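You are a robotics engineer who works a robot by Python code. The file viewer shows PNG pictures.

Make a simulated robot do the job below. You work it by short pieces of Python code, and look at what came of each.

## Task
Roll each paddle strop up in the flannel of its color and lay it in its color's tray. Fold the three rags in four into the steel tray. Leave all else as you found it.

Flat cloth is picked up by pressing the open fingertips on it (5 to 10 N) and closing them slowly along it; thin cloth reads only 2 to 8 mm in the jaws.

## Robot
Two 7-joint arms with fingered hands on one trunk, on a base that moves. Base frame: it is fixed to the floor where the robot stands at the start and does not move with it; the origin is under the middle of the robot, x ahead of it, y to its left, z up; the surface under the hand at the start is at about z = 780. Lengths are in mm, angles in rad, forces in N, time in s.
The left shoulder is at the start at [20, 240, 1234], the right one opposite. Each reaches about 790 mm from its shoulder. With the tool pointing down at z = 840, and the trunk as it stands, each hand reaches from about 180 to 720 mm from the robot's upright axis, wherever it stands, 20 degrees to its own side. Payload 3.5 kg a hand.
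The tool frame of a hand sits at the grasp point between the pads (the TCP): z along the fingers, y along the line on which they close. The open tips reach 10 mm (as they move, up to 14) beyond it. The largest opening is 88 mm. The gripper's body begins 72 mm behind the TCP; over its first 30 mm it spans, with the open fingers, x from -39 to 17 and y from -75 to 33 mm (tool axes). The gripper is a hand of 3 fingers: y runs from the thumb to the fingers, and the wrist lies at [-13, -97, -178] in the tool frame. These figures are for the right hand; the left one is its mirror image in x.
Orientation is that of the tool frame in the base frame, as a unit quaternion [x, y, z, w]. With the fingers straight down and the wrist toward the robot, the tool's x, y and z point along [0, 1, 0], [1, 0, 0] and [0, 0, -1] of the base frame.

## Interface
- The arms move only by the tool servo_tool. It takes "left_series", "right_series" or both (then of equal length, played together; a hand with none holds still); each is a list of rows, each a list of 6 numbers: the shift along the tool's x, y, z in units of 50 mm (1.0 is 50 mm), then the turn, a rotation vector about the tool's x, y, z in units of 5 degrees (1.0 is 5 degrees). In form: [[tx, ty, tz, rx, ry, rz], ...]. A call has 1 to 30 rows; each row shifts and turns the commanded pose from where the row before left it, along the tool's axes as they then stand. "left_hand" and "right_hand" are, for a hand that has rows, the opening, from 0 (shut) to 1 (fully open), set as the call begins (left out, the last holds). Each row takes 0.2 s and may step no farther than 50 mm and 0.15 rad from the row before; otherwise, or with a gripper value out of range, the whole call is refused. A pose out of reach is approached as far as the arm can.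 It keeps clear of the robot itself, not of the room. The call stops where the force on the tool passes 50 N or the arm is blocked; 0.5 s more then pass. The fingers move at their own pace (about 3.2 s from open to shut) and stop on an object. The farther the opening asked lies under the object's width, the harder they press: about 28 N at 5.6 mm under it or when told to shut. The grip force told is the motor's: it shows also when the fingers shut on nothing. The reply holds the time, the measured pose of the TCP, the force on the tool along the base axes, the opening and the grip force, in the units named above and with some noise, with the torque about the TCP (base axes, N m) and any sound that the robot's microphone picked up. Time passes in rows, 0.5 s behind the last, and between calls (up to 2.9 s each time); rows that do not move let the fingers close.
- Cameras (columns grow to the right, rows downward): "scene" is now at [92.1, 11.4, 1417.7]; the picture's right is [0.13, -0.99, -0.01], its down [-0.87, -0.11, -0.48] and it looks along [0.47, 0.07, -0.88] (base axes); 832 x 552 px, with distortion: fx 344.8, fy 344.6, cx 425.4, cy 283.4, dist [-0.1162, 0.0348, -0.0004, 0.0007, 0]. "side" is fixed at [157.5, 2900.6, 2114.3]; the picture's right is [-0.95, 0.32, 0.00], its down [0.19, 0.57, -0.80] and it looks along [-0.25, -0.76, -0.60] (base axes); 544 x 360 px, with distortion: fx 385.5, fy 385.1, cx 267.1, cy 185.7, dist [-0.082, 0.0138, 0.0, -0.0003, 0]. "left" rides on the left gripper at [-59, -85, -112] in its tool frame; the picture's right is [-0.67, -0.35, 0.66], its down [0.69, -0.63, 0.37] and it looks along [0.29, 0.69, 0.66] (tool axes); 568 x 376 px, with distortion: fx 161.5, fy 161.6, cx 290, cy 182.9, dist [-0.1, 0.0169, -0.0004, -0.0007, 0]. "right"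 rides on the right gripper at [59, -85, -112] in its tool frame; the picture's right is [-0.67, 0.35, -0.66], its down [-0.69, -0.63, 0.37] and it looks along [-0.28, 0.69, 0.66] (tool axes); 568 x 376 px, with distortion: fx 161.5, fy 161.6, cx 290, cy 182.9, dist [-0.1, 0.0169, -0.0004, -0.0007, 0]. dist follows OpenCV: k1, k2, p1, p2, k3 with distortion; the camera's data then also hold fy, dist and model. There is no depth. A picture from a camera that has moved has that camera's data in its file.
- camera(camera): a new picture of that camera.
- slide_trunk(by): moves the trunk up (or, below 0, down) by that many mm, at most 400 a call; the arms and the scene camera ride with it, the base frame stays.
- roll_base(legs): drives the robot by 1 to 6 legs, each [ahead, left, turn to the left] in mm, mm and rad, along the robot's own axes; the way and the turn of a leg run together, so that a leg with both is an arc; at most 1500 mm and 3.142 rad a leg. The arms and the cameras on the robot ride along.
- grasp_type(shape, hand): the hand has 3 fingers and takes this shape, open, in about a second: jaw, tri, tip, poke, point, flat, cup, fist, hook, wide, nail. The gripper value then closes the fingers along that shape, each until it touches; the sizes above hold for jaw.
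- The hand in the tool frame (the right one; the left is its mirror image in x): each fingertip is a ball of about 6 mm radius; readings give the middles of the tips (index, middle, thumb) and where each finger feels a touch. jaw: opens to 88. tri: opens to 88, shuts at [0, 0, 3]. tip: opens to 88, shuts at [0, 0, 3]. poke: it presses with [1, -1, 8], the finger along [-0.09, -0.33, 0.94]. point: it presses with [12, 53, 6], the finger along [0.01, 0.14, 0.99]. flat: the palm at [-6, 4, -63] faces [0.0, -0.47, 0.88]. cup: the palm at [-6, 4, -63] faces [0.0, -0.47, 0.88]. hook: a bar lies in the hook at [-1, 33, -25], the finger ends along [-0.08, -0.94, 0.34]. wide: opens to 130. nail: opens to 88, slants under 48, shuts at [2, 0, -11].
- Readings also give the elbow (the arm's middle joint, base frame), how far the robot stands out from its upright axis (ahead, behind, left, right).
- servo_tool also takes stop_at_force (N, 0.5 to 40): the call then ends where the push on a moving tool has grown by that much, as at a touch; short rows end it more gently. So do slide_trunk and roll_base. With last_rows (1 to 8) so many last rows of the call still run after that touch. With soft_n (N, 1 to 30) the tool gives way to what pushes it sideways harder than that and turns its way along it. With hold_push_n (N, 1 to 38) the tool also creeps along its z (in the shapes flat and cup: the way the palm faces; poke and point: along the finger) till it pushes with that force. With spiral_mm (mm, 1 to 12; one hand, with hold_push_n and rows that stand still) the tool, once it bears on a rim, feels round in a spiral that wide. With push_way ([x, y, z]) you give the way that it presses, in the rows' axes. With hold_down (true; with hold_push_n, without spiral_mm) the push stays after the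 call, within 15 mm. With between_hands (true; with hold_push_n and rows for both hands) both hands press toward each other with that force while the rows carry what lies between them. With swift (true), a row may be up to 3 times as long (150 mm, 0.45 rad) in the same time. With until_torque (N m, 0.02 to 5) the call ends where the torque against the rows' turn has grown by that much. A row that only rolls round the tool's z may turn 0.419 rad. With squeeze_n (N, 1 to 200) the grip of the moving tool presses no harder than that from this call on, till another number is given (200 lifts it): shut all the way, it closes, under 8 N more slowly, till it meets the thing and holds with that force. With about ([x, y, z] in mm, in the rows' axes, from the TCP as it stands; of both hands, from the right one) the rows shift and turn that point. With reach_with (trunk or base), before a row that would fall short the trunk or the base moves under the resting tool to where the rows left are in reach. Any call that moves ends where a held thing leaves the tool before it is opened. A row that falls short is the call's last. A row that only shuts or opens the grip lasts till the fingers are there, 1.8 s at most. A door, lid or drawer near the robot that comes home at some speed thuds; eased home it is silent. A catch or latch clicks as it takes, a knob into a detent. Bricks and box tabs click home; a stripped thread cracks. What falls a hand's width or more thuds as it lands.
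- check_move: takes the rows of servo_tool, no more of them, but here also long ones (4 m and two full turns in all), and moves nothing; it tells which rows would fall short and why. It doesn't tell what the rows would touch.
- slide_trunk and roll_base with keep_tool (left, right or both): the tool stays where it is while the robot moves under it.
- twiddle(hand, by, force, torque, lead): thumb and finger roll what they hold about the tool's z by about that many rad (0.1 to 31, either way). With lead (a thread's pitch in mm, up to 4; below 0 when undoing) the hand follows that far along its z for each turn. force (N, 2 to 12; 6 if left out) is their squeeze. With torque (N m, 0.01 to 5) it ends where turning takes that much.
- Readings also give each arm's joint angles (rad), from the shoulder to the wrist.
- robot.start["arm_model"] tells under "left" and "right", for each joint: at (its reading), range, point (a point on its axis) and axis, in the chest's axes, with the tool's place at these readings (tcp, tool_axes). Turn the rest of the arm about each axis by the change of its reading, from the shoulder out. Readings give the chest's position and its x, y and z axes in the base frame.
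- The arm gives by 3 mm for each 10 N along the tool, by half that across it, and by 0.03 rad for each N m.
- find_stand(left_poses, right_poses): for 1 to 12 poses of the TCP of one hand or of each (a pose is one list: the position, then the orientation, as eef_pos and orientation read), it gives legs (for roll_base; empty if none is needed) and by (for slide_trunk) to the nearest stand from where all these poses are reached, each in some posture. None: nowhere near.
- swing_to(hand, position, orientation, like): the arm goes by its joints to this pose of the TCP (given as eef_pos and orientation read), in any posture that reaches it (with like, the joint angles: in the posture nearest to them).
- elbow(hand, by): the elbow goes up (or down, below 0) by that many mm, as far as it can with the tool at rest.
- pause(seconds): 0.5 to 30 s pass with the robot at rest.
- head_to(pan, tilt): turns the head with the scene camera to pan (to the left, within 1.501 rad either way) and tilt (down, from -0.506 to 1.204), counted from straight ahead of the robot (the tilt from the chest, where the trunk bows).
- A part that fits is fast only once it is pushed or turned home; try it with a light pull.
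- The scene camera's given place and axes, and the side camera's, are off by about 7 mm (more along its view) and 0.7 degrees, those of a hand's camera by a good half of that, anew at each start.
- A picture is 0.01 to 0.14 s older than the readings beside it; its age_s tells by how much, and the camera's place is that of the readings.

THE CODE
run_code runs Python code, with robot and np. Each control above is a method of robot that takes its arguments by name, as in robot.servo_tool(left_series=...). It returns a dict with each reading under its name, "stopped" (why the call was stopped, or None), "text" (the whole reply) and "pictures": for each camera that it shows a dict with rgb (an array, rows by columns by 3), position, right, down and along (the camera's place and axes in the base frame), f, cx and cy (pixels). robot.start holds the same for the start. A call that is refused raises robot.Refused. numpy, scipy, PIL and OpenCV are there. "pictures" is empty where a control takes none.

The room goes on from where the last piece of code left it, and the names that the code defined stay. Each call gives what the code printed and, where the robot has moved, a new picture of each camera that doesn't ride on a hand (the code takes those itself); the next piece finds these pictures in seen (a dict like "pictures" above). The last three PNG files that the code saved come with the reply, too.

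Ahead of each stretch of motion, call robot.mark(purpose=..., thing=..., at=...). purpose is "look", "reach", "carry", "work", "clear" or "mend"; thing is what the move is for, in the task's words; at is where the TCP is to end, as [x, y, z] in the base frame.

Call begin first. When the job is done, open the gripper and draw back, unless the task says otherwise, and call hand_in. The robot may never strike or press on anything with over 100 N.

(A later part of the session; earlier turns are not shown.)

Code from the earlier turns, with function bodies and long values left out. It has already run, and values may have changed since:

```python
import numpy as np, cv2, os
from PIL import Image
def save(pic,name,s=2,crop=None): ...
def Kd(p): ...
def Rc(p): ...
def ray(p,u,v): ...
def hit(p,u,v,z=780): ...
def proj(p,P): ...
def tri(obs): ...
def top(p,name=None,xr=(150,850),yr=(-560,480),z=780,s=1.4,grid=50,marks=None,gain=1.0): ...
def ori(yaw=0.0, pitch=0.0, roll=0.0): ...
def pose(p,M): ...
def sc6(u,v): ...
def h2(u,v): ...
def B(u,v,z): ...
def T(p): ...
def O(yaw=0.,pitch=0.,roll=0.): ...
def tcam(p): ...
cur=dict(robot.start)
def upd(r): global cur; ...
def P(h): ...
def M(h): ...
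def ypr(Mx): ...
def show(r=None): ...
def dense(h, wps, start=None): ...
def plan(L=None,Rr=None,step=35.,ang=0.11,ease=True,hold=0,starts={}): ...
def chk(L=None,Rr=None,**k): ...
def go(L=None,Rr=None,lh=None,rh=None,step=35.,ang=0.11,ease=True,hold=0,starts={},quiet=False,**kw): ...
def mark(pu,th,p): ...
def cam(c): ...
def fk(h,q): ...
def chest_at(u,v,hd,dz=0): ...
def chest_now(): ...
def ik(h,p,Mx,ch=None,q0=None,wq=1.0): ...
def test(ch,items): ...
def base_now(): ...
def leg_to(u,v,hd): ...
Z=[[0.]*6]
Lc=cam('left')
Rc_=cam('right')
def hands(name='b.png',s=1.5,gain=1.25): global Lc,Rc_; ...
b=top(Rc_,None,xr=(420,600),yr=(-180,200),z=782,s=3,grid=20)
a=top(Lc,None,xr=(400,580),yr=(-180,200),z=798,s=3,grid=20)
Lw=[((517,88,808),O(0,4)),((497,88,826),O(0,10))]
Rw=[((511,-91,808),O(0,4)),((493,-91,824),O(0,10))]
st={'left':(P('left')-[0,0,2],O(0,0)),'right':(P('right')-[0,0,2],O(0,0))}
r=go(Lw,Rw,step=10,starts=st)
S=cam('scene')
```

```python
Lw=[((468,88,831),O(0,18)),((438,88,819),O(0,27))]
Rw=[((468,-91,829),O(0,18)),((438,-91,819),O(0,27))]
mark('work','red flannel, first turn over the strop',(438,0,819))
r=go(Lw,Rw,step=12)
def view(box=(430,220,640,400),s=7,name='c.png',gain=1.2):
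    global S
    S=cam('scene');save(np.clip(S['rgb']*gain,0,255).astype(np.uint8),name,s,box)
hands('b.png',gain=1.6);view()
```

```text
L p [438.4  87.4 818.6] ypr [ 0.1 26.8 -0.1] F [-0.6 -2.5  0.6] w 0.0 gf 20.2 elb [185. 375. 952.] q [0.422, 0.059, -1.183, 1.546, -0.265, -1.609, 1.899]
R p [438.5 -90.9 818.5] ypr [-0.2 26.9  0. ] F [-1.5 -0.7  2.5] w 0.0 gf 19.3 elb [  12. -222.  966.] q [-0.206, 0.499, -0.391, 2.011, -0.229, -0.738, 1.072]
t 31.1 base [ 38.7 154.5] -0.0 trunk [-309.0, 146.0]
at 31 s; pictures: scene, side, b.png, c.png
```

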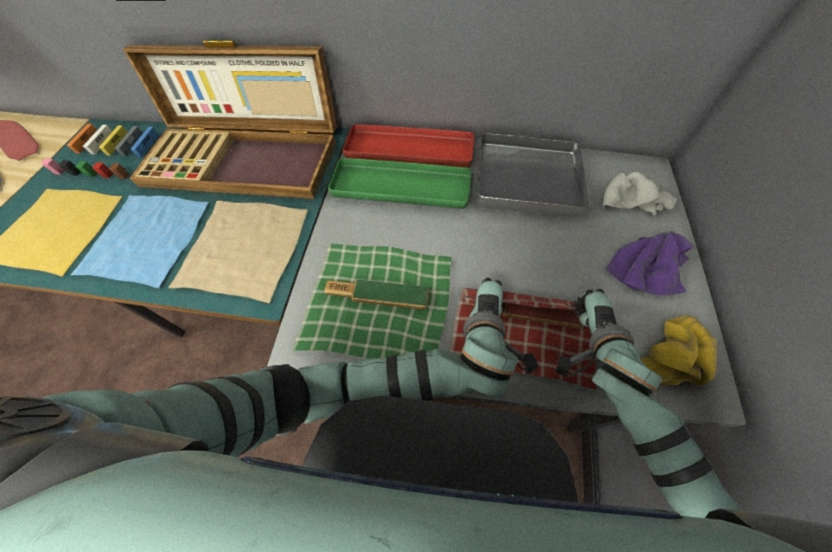

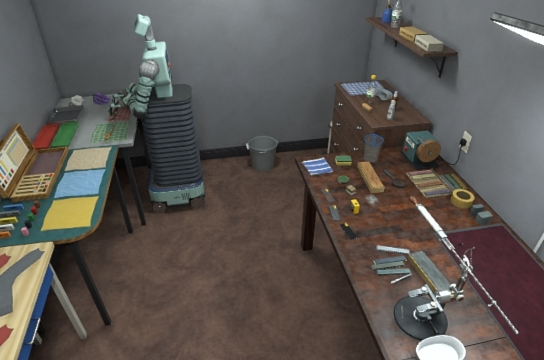

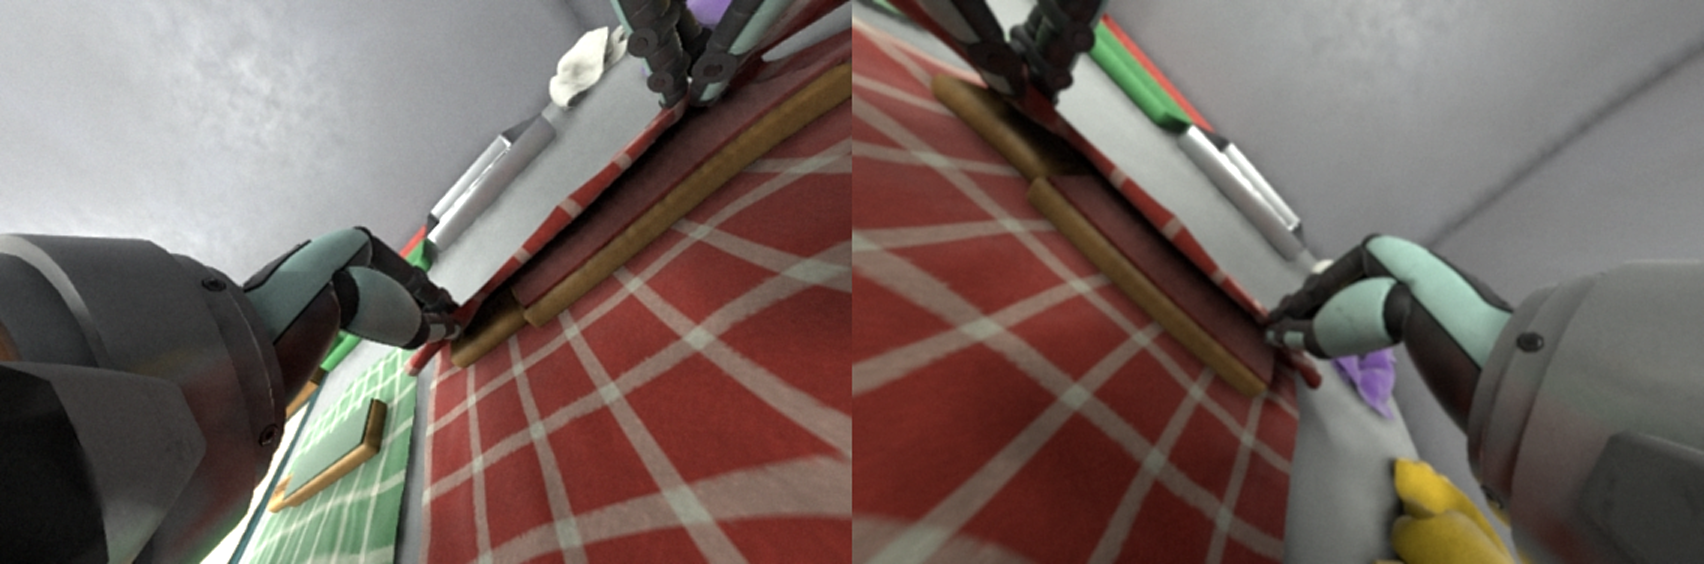

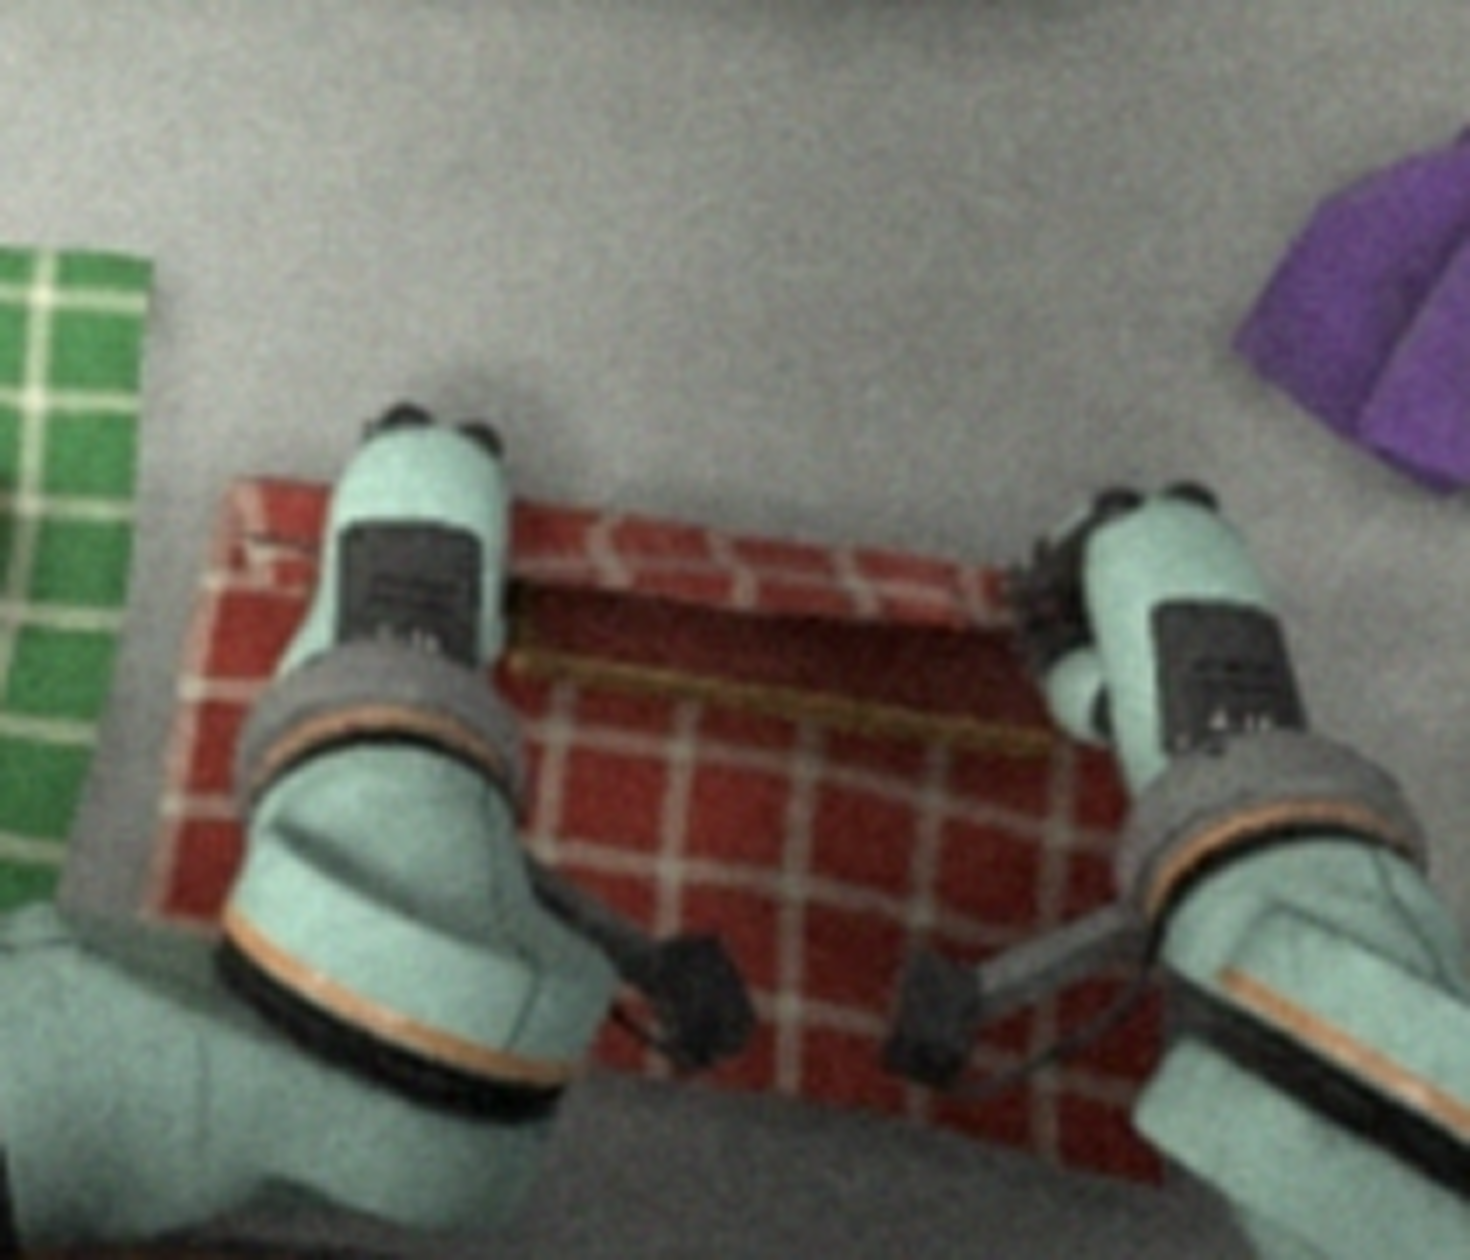

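```python
mark('work','red flannel, first turn over the strop',(430,0,812))
r=go([((430,88,812),O(0,27))],[((430,-91,812),O(0,27))],step=8)
mark('clear','red flannel',(430,0,812))
r=upd(robot.servo_tool(left_series=Z,right_series=Z,left_hand=0.25,right_hand=0.25));show(r)
hands('b.png',gain=1.6);view()
```

```text
L p [429.7  88.5 811.9] ypr [ 0.3 26.8 -0.2] F [ 0.1 -1.7  1.6] w 0.0 gf 20.5 elb [179. 376. 950.] q [0.403, 0.061, -1.201, 1.541, -0.286, -1.607, 1.918]
R p [429.9 -90.5 814.4] ypr [ 0.2 27.2  0.1] F [1.4 0.2 8.8] w 0.0 gf 19.8 elb [   5. -225.  969.] q [-0.227, 0.513, -0.401, 2.009, -0.272, -0.707, 1.105]
t 32.4 base [ 38.7 154.5] -0.0 trunk [-309.0, 146.0]
L p [430.1  88.8 813.3] ypr [ 0.2 26.9 -0.1] F [ 1.9 -1.8  6. ] w 22.7 gf 0.1 elb [179. 376. 950.] q [0.403, 0.061, -1.197, 1.545, -0.284, -1.609, 1.915]
R p [430.  -90.3 816.5] ypr [ 0.1 27.1  0.1] F [-0.2 -0.8  5.1] w 24.0 gf 0.0 elb [   5. -226.  969.] q [-0.225, 0.515, -0.403, 2.018, -0.26, -0.719, 1.1]
t 34.5 base [ 38.7 154.5] -0.0 trunk [-308.0, 146.0]
at 34 s; pictures: scene, side, b.png, c.png
```

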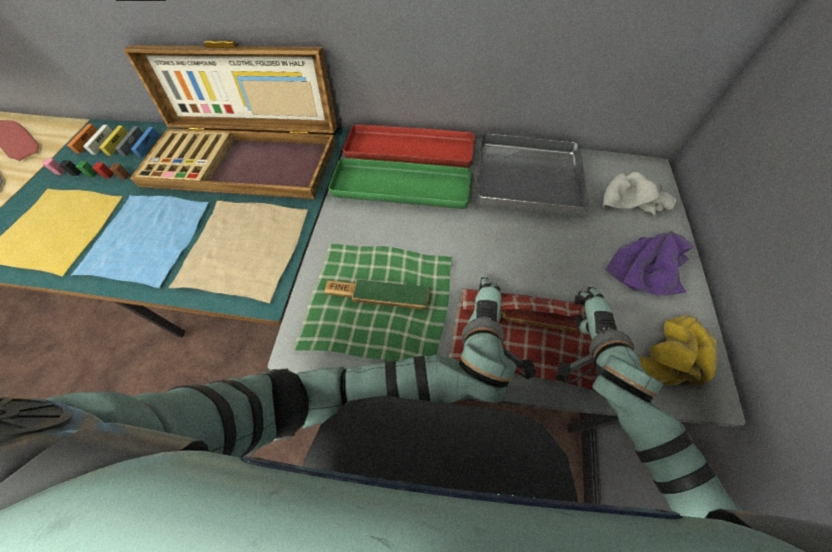

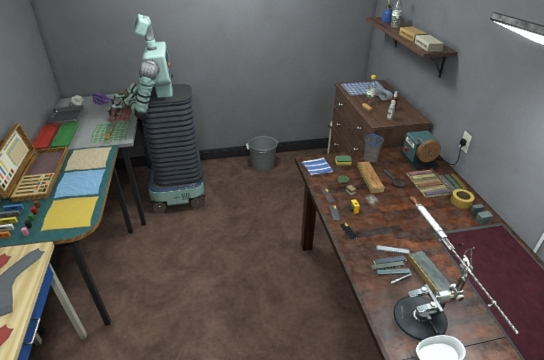

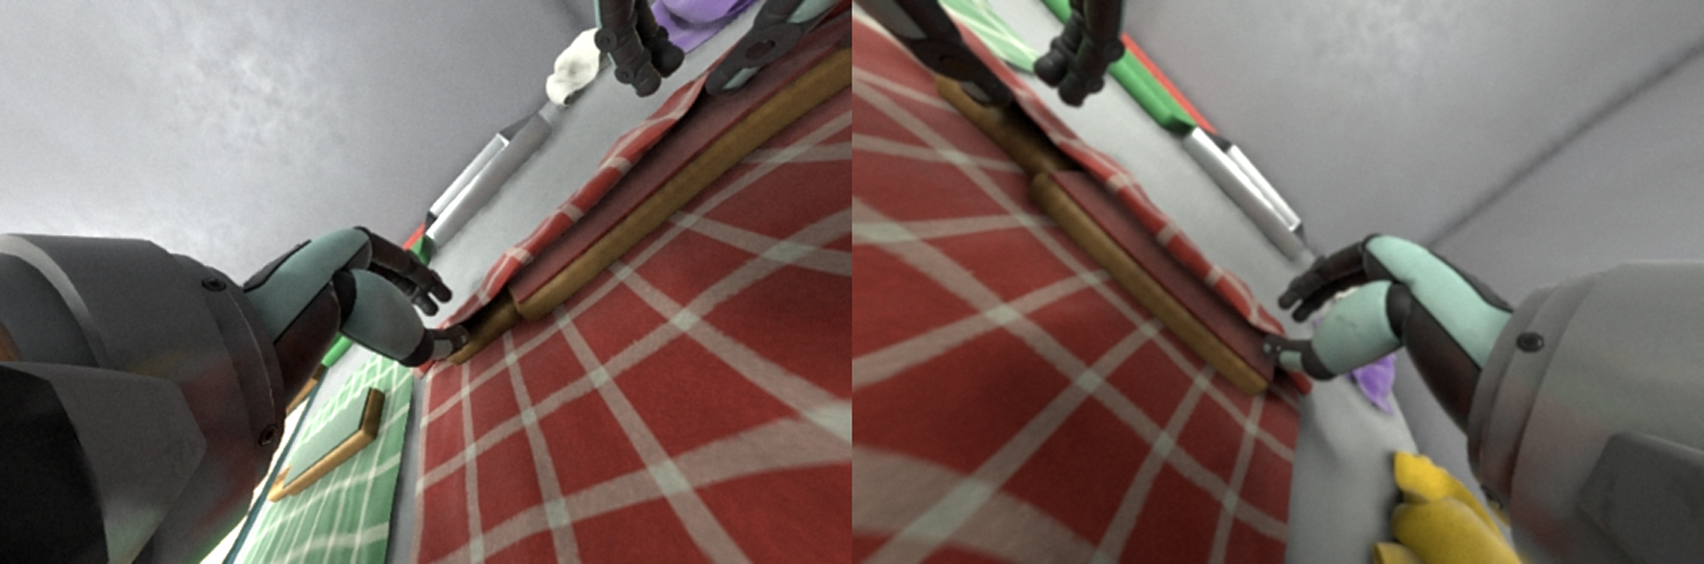

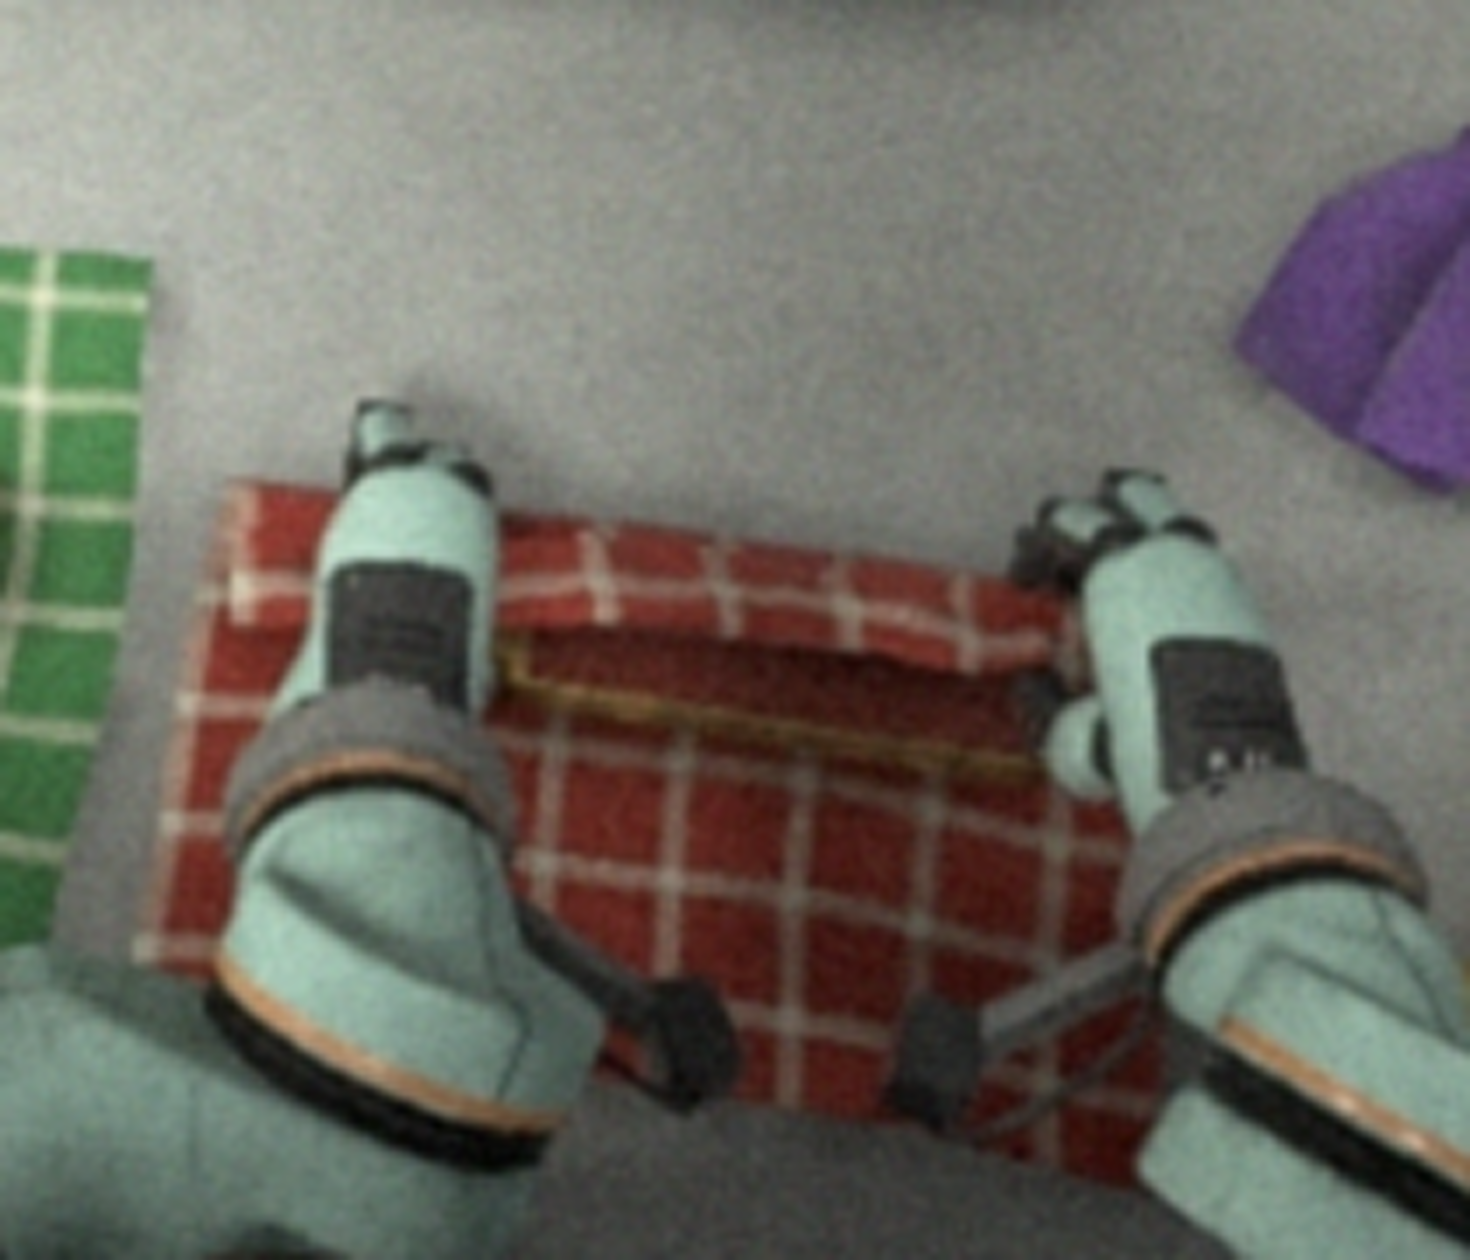

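```python
mark('mend','red flannel, doubled hem',(448,0,832))
st={'left':(np.array([430,88,812.]),O(0,27)),'right':(np.array([430,-91,812.]),O(0,27))}
r=go([((428,88,828),O(0,18)),((448,88,836),O(0,-8))],[((428,-91,829),O(0,18)),((448,-91,836),O(0,-8))],step=14,starts=st)
hands('b.png',gain=1.5);view()
a=top(Lc,None,xr=(360,520),yr=(-180,200),z=806,s=3.6,grid=20,gain=1.5)
b=top(Rc_,None,xr=(360,520),yr=(-180,200),z=806,s=3.6,grid=20,gain=1.5)
Image.fromarray(np.vstack([a,b])).save('a.png')
```

```text
L p [447.5  88.2 836.5] ypr [-0.1 -8.2  0.2] F [ 0.   0.4 -0.6] w 21.8 gf 0.1 elb [228. 343. 977.] q [0.571, -0.038, -0.836, 1.524, 0.555, -1.925, 1.618]
R p [447.6 -91.1 836.3] ypr [-0.1 -7.7  0.2] F [-0.5 -1.5 -0.5] w 24.0 gf 0.1 elb [ 129. -245.  981.] q [0.164, 0.593, -0.36, 1.993, 0.833, -1.658, 1.077]
t 36.4 base [ 38.7 154.5] -0.0 trunk [-308.0, 146.0]
at 36 s; pictures: scene, side, b.png, c.png, a.png
```

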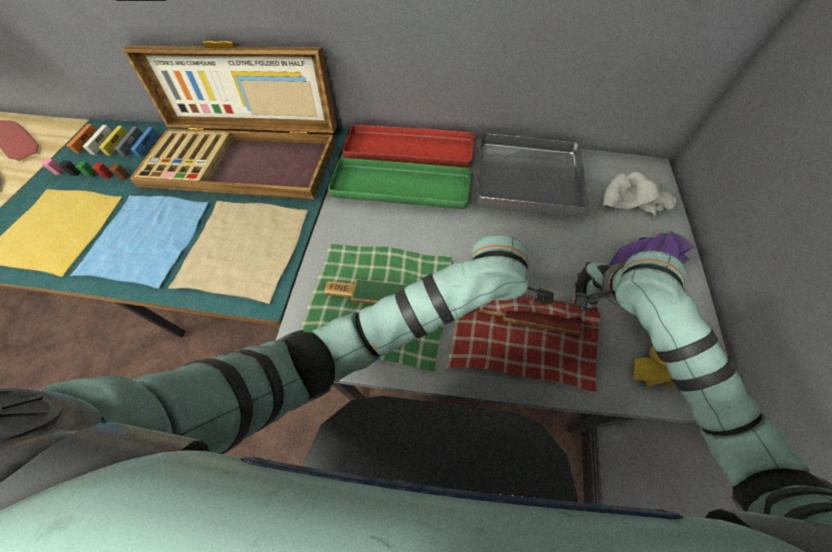

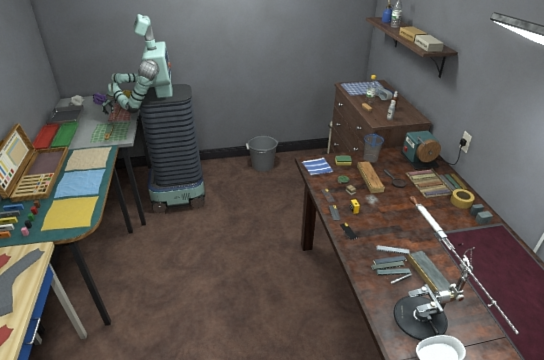

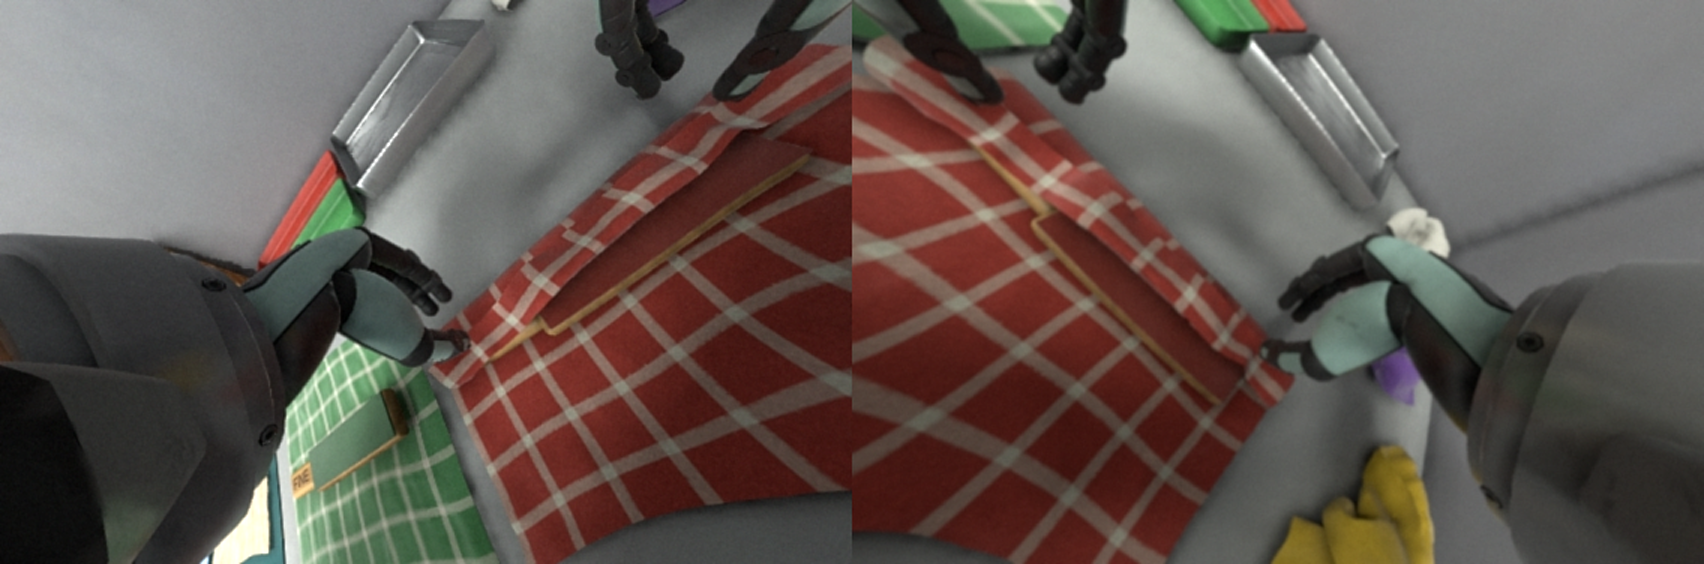

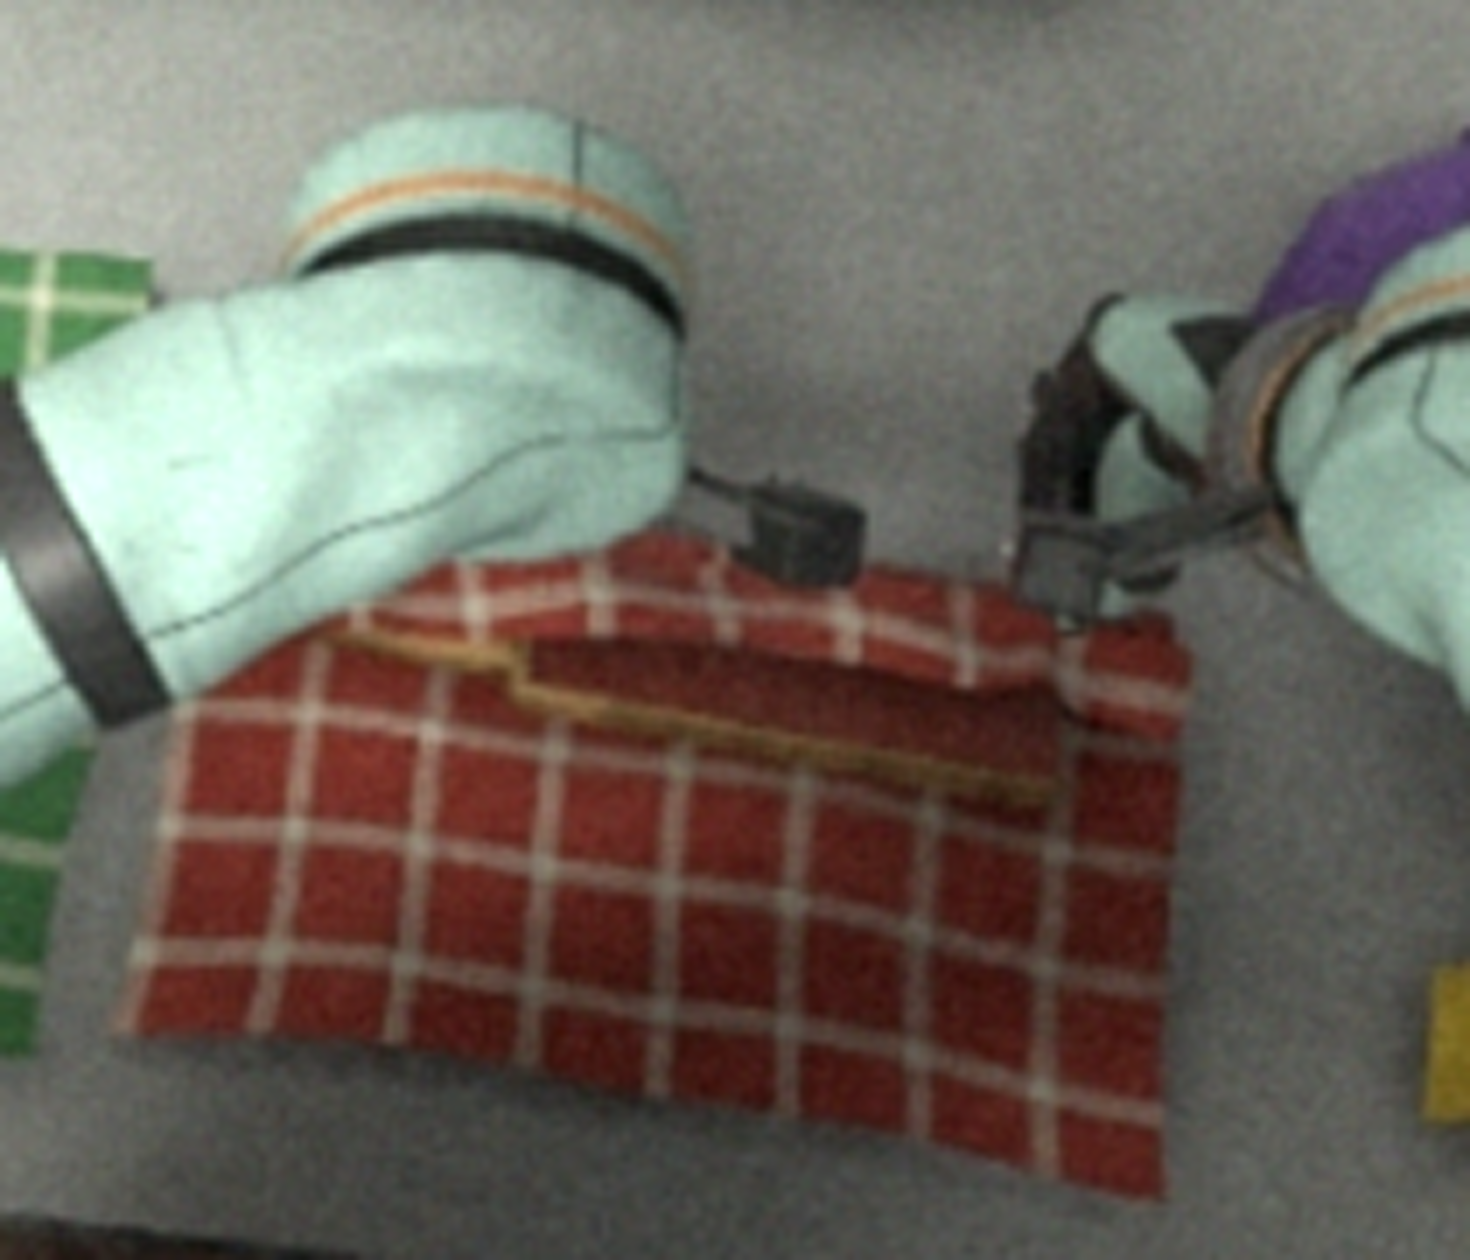

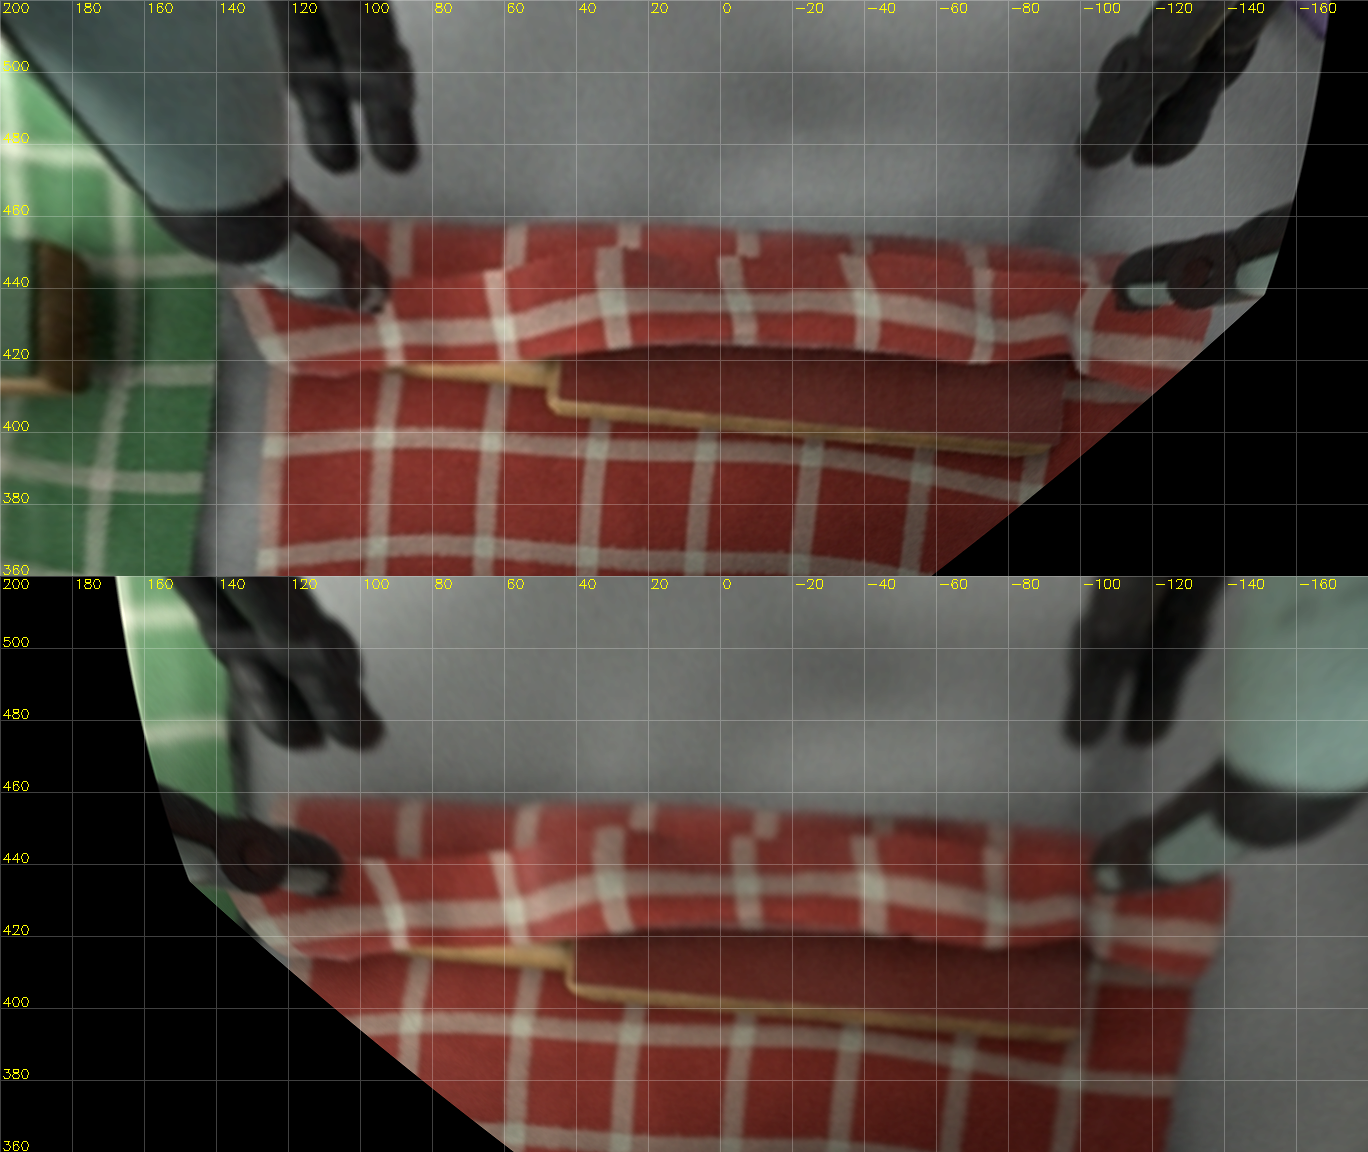

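```python
oL=O(-15,-15);oR=O(15,-15)
Lw=[((448,76,822),oL),((443,76,813),None),((412,76,813),None)]
Rw=[((444,-76,824),oR),((438,-76,816),None),((407,-76,816),None)]
print(chk(Lw,Rw))
mark('mend','red flannel, doubled hem',(410,0,814))
r=go(Lw,Rw,step=8)
def htop(xr,yr,z,s=3.6,name='a.png',gain=1.5):
    a=top(Lc,None,xr=xr,yr=yr,z=z,s=s,grid=20,gain=gain);b=top(Rc_,None,xr=xr,yr=yr,z=z,s=s,grid=20,gain=gain)
    Image.fromarray(np.vstack([a,b])).save(name)
hands('b.png',gain=1.5);view();htop((340,500),(-180,200),803)
```

```text
every row is in reach
left fingertips at the last pose, as now bent (base frame): [[431.0, 10.0, 804.0], [437.0, 23.0, 805.0], [402.0, 28.0, 815.0]]
right fingertips at the last pose, as now bent (base frame): [[409.0, -123.0, 808.0], [411.0, -138.0, 808.0], [376.0, -132.0, 818.0]]
L p [412.3  76.7 812.7] ypr [-14.8 -14.6   0.1] F [-0.1  1.2 -0.7] w 21.8 gf 0.1 elb [237. 356. 981.] q [0.602, 0.021, -0.935, 1.513, 0.731, -1.833, 1.443]
R p [406.8 -76.  816. ] ypr [ 14.9 -15.1  -0.3] F [-0.6 -2.2 -0.3] w 24.0 gf 0.1 elb [ 125. -258.  988.] q [0.157, 0.648, -0.438, 2.0, 0.988, -1.669, 0.892]
t 38.6 base [ 38.7 154.5] -0.0 trunk [-308.0, 146.0]
at 39 s; pictures: scene, side, b.png, c.png, a.png
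```

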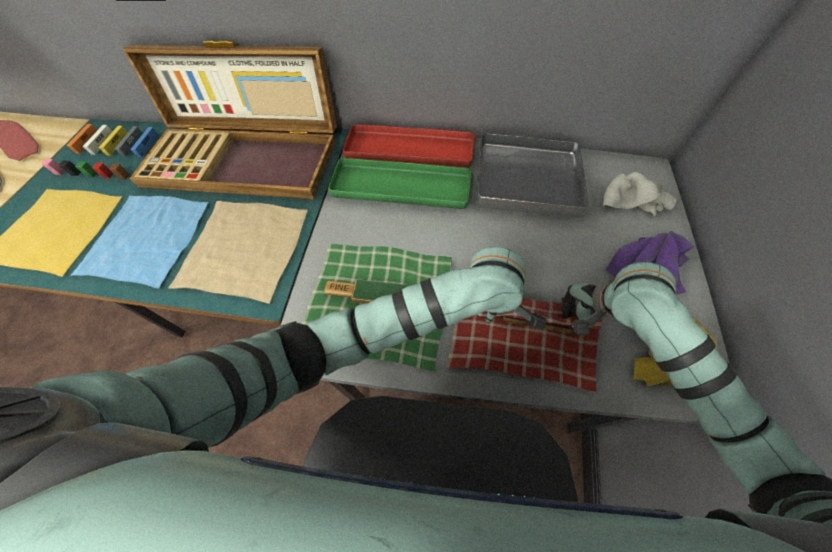

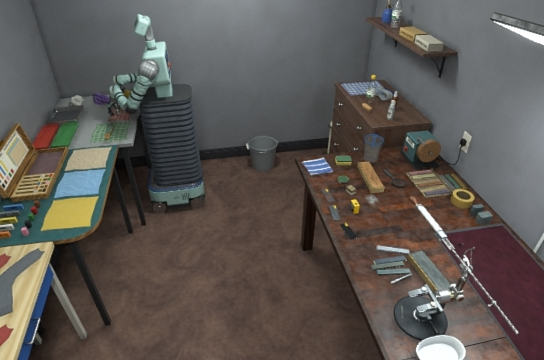

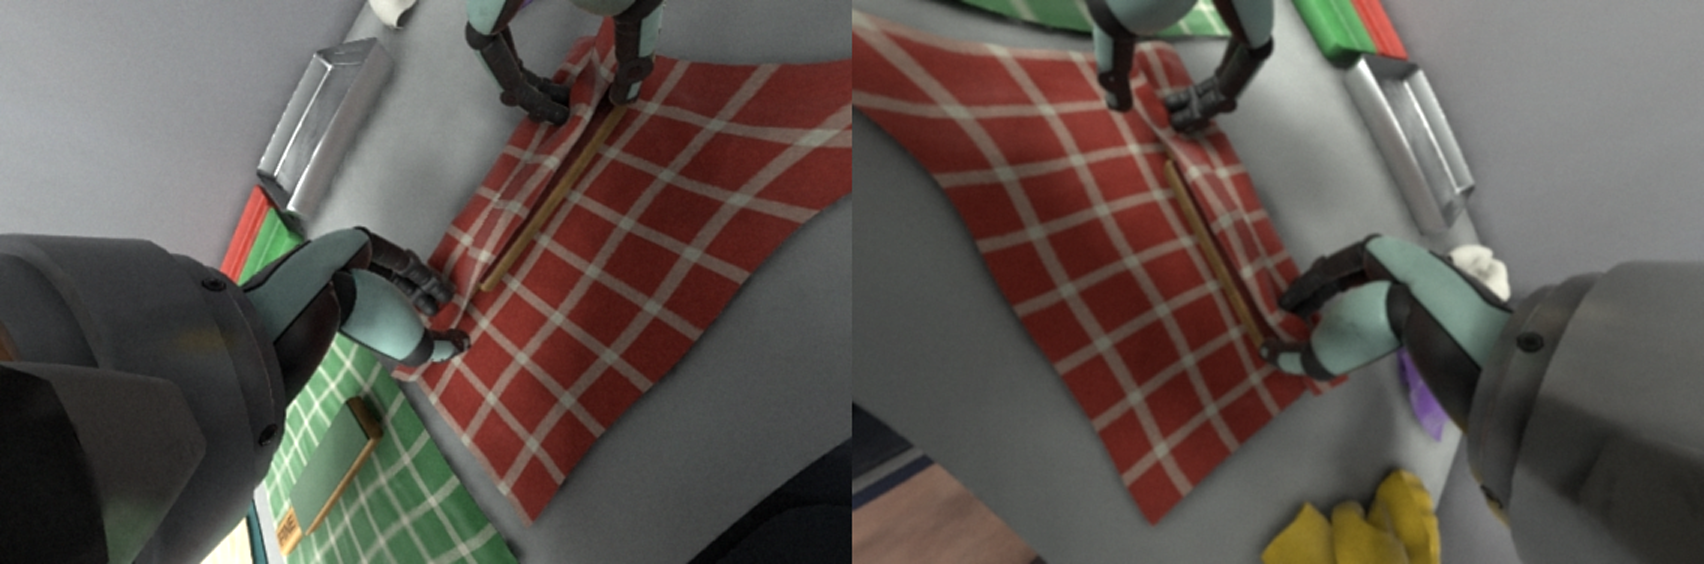

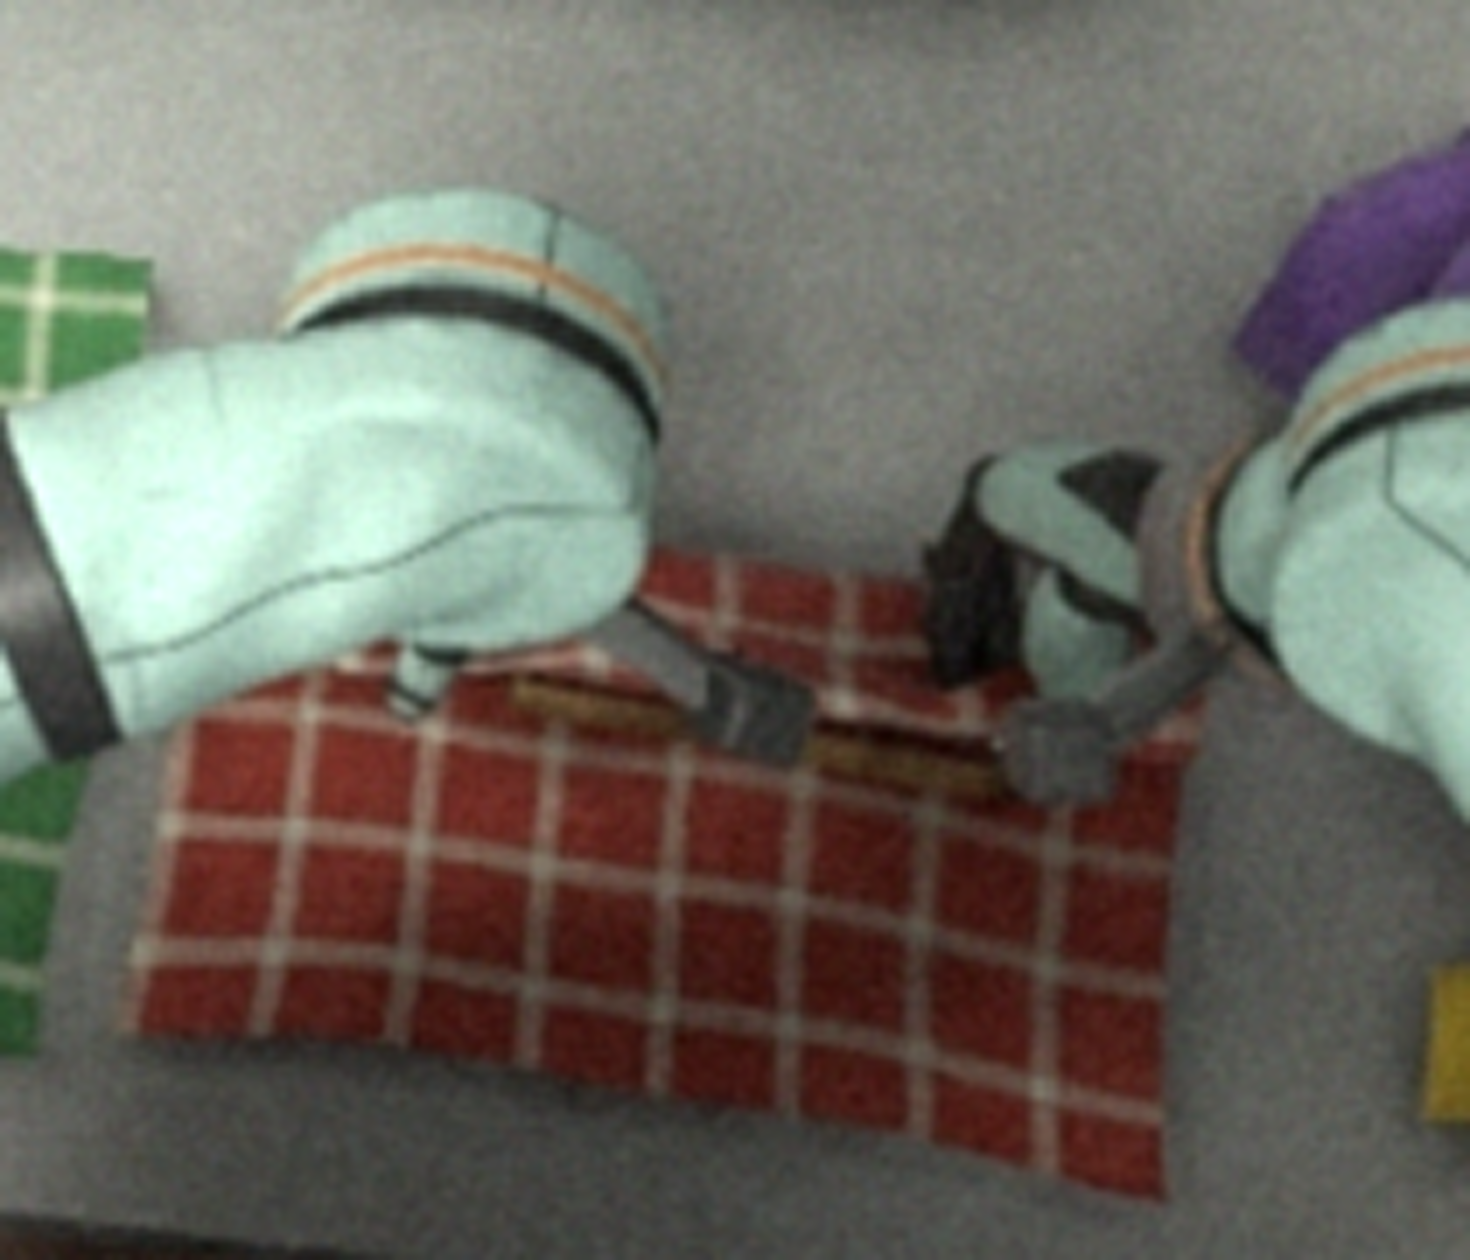

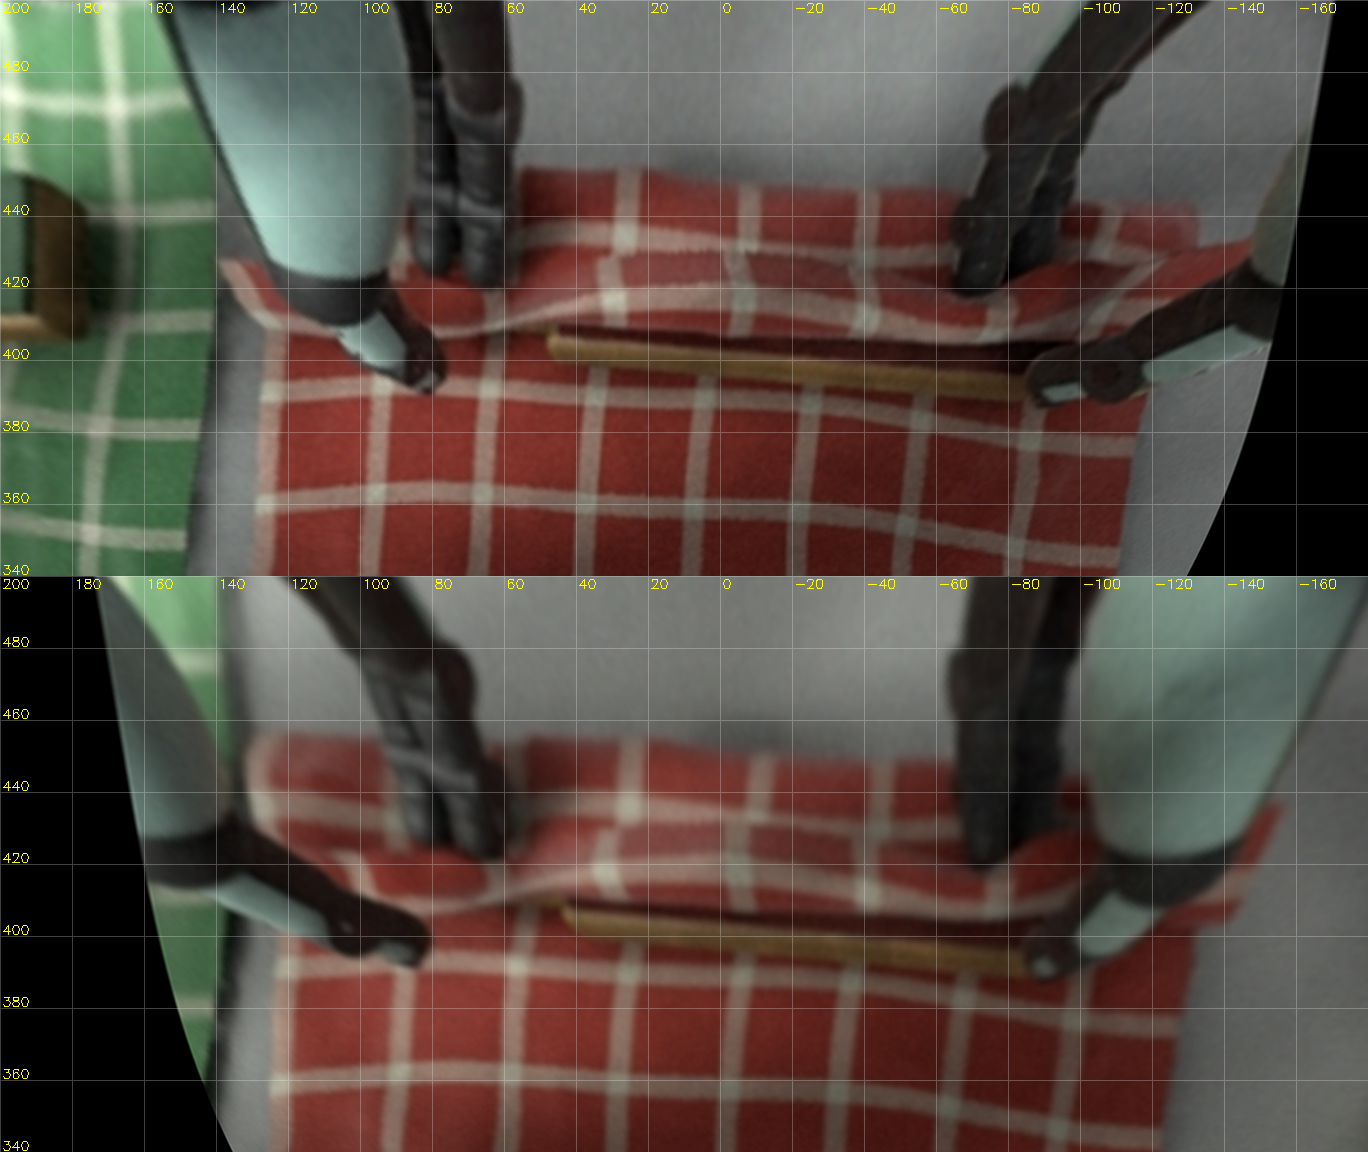

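```python
mark('mend','red flannel, doubled hem',(365,0,808))
r=go([((390,76,812),oL),((376,76,806),None),((364,76,803),None),((356,78,825),None)],[((378,-76,815.5),oR),((366,-76,809),None),((356,-76,804),None),((348,-78,825),None)],step=9)
hands('b.png',gain=1.5);view();htop((270,480),(-180,200),798)
```

```text
L p [356.6  77.8 824.8] ypr [-15.2 -15.2  -0.1] F [-0.7  0.7 -0.2] w 22.1 gf 0.0 elb [202. 361. 961.] q [0.471, 0.014, -0.976, 1.709, 0.73, -2.018, 1.543]
R p [348.2 -78.6 825.3] ypr [ 14.9 -15.2  -0.2] F [-1.3 -1.  -0.1] w 23.7 gf 0.0 elb [  77. -274.  993.] q [-0.002, 0.705, -0.429, 2.204, 0.962, -1.7, 0.96]
t 41.3 base [ 38.7 154.5] -0.0 trunk [-308.0, 146.0]
at 41 s; pictures: scene, side, b.png, c.png, a.png
```

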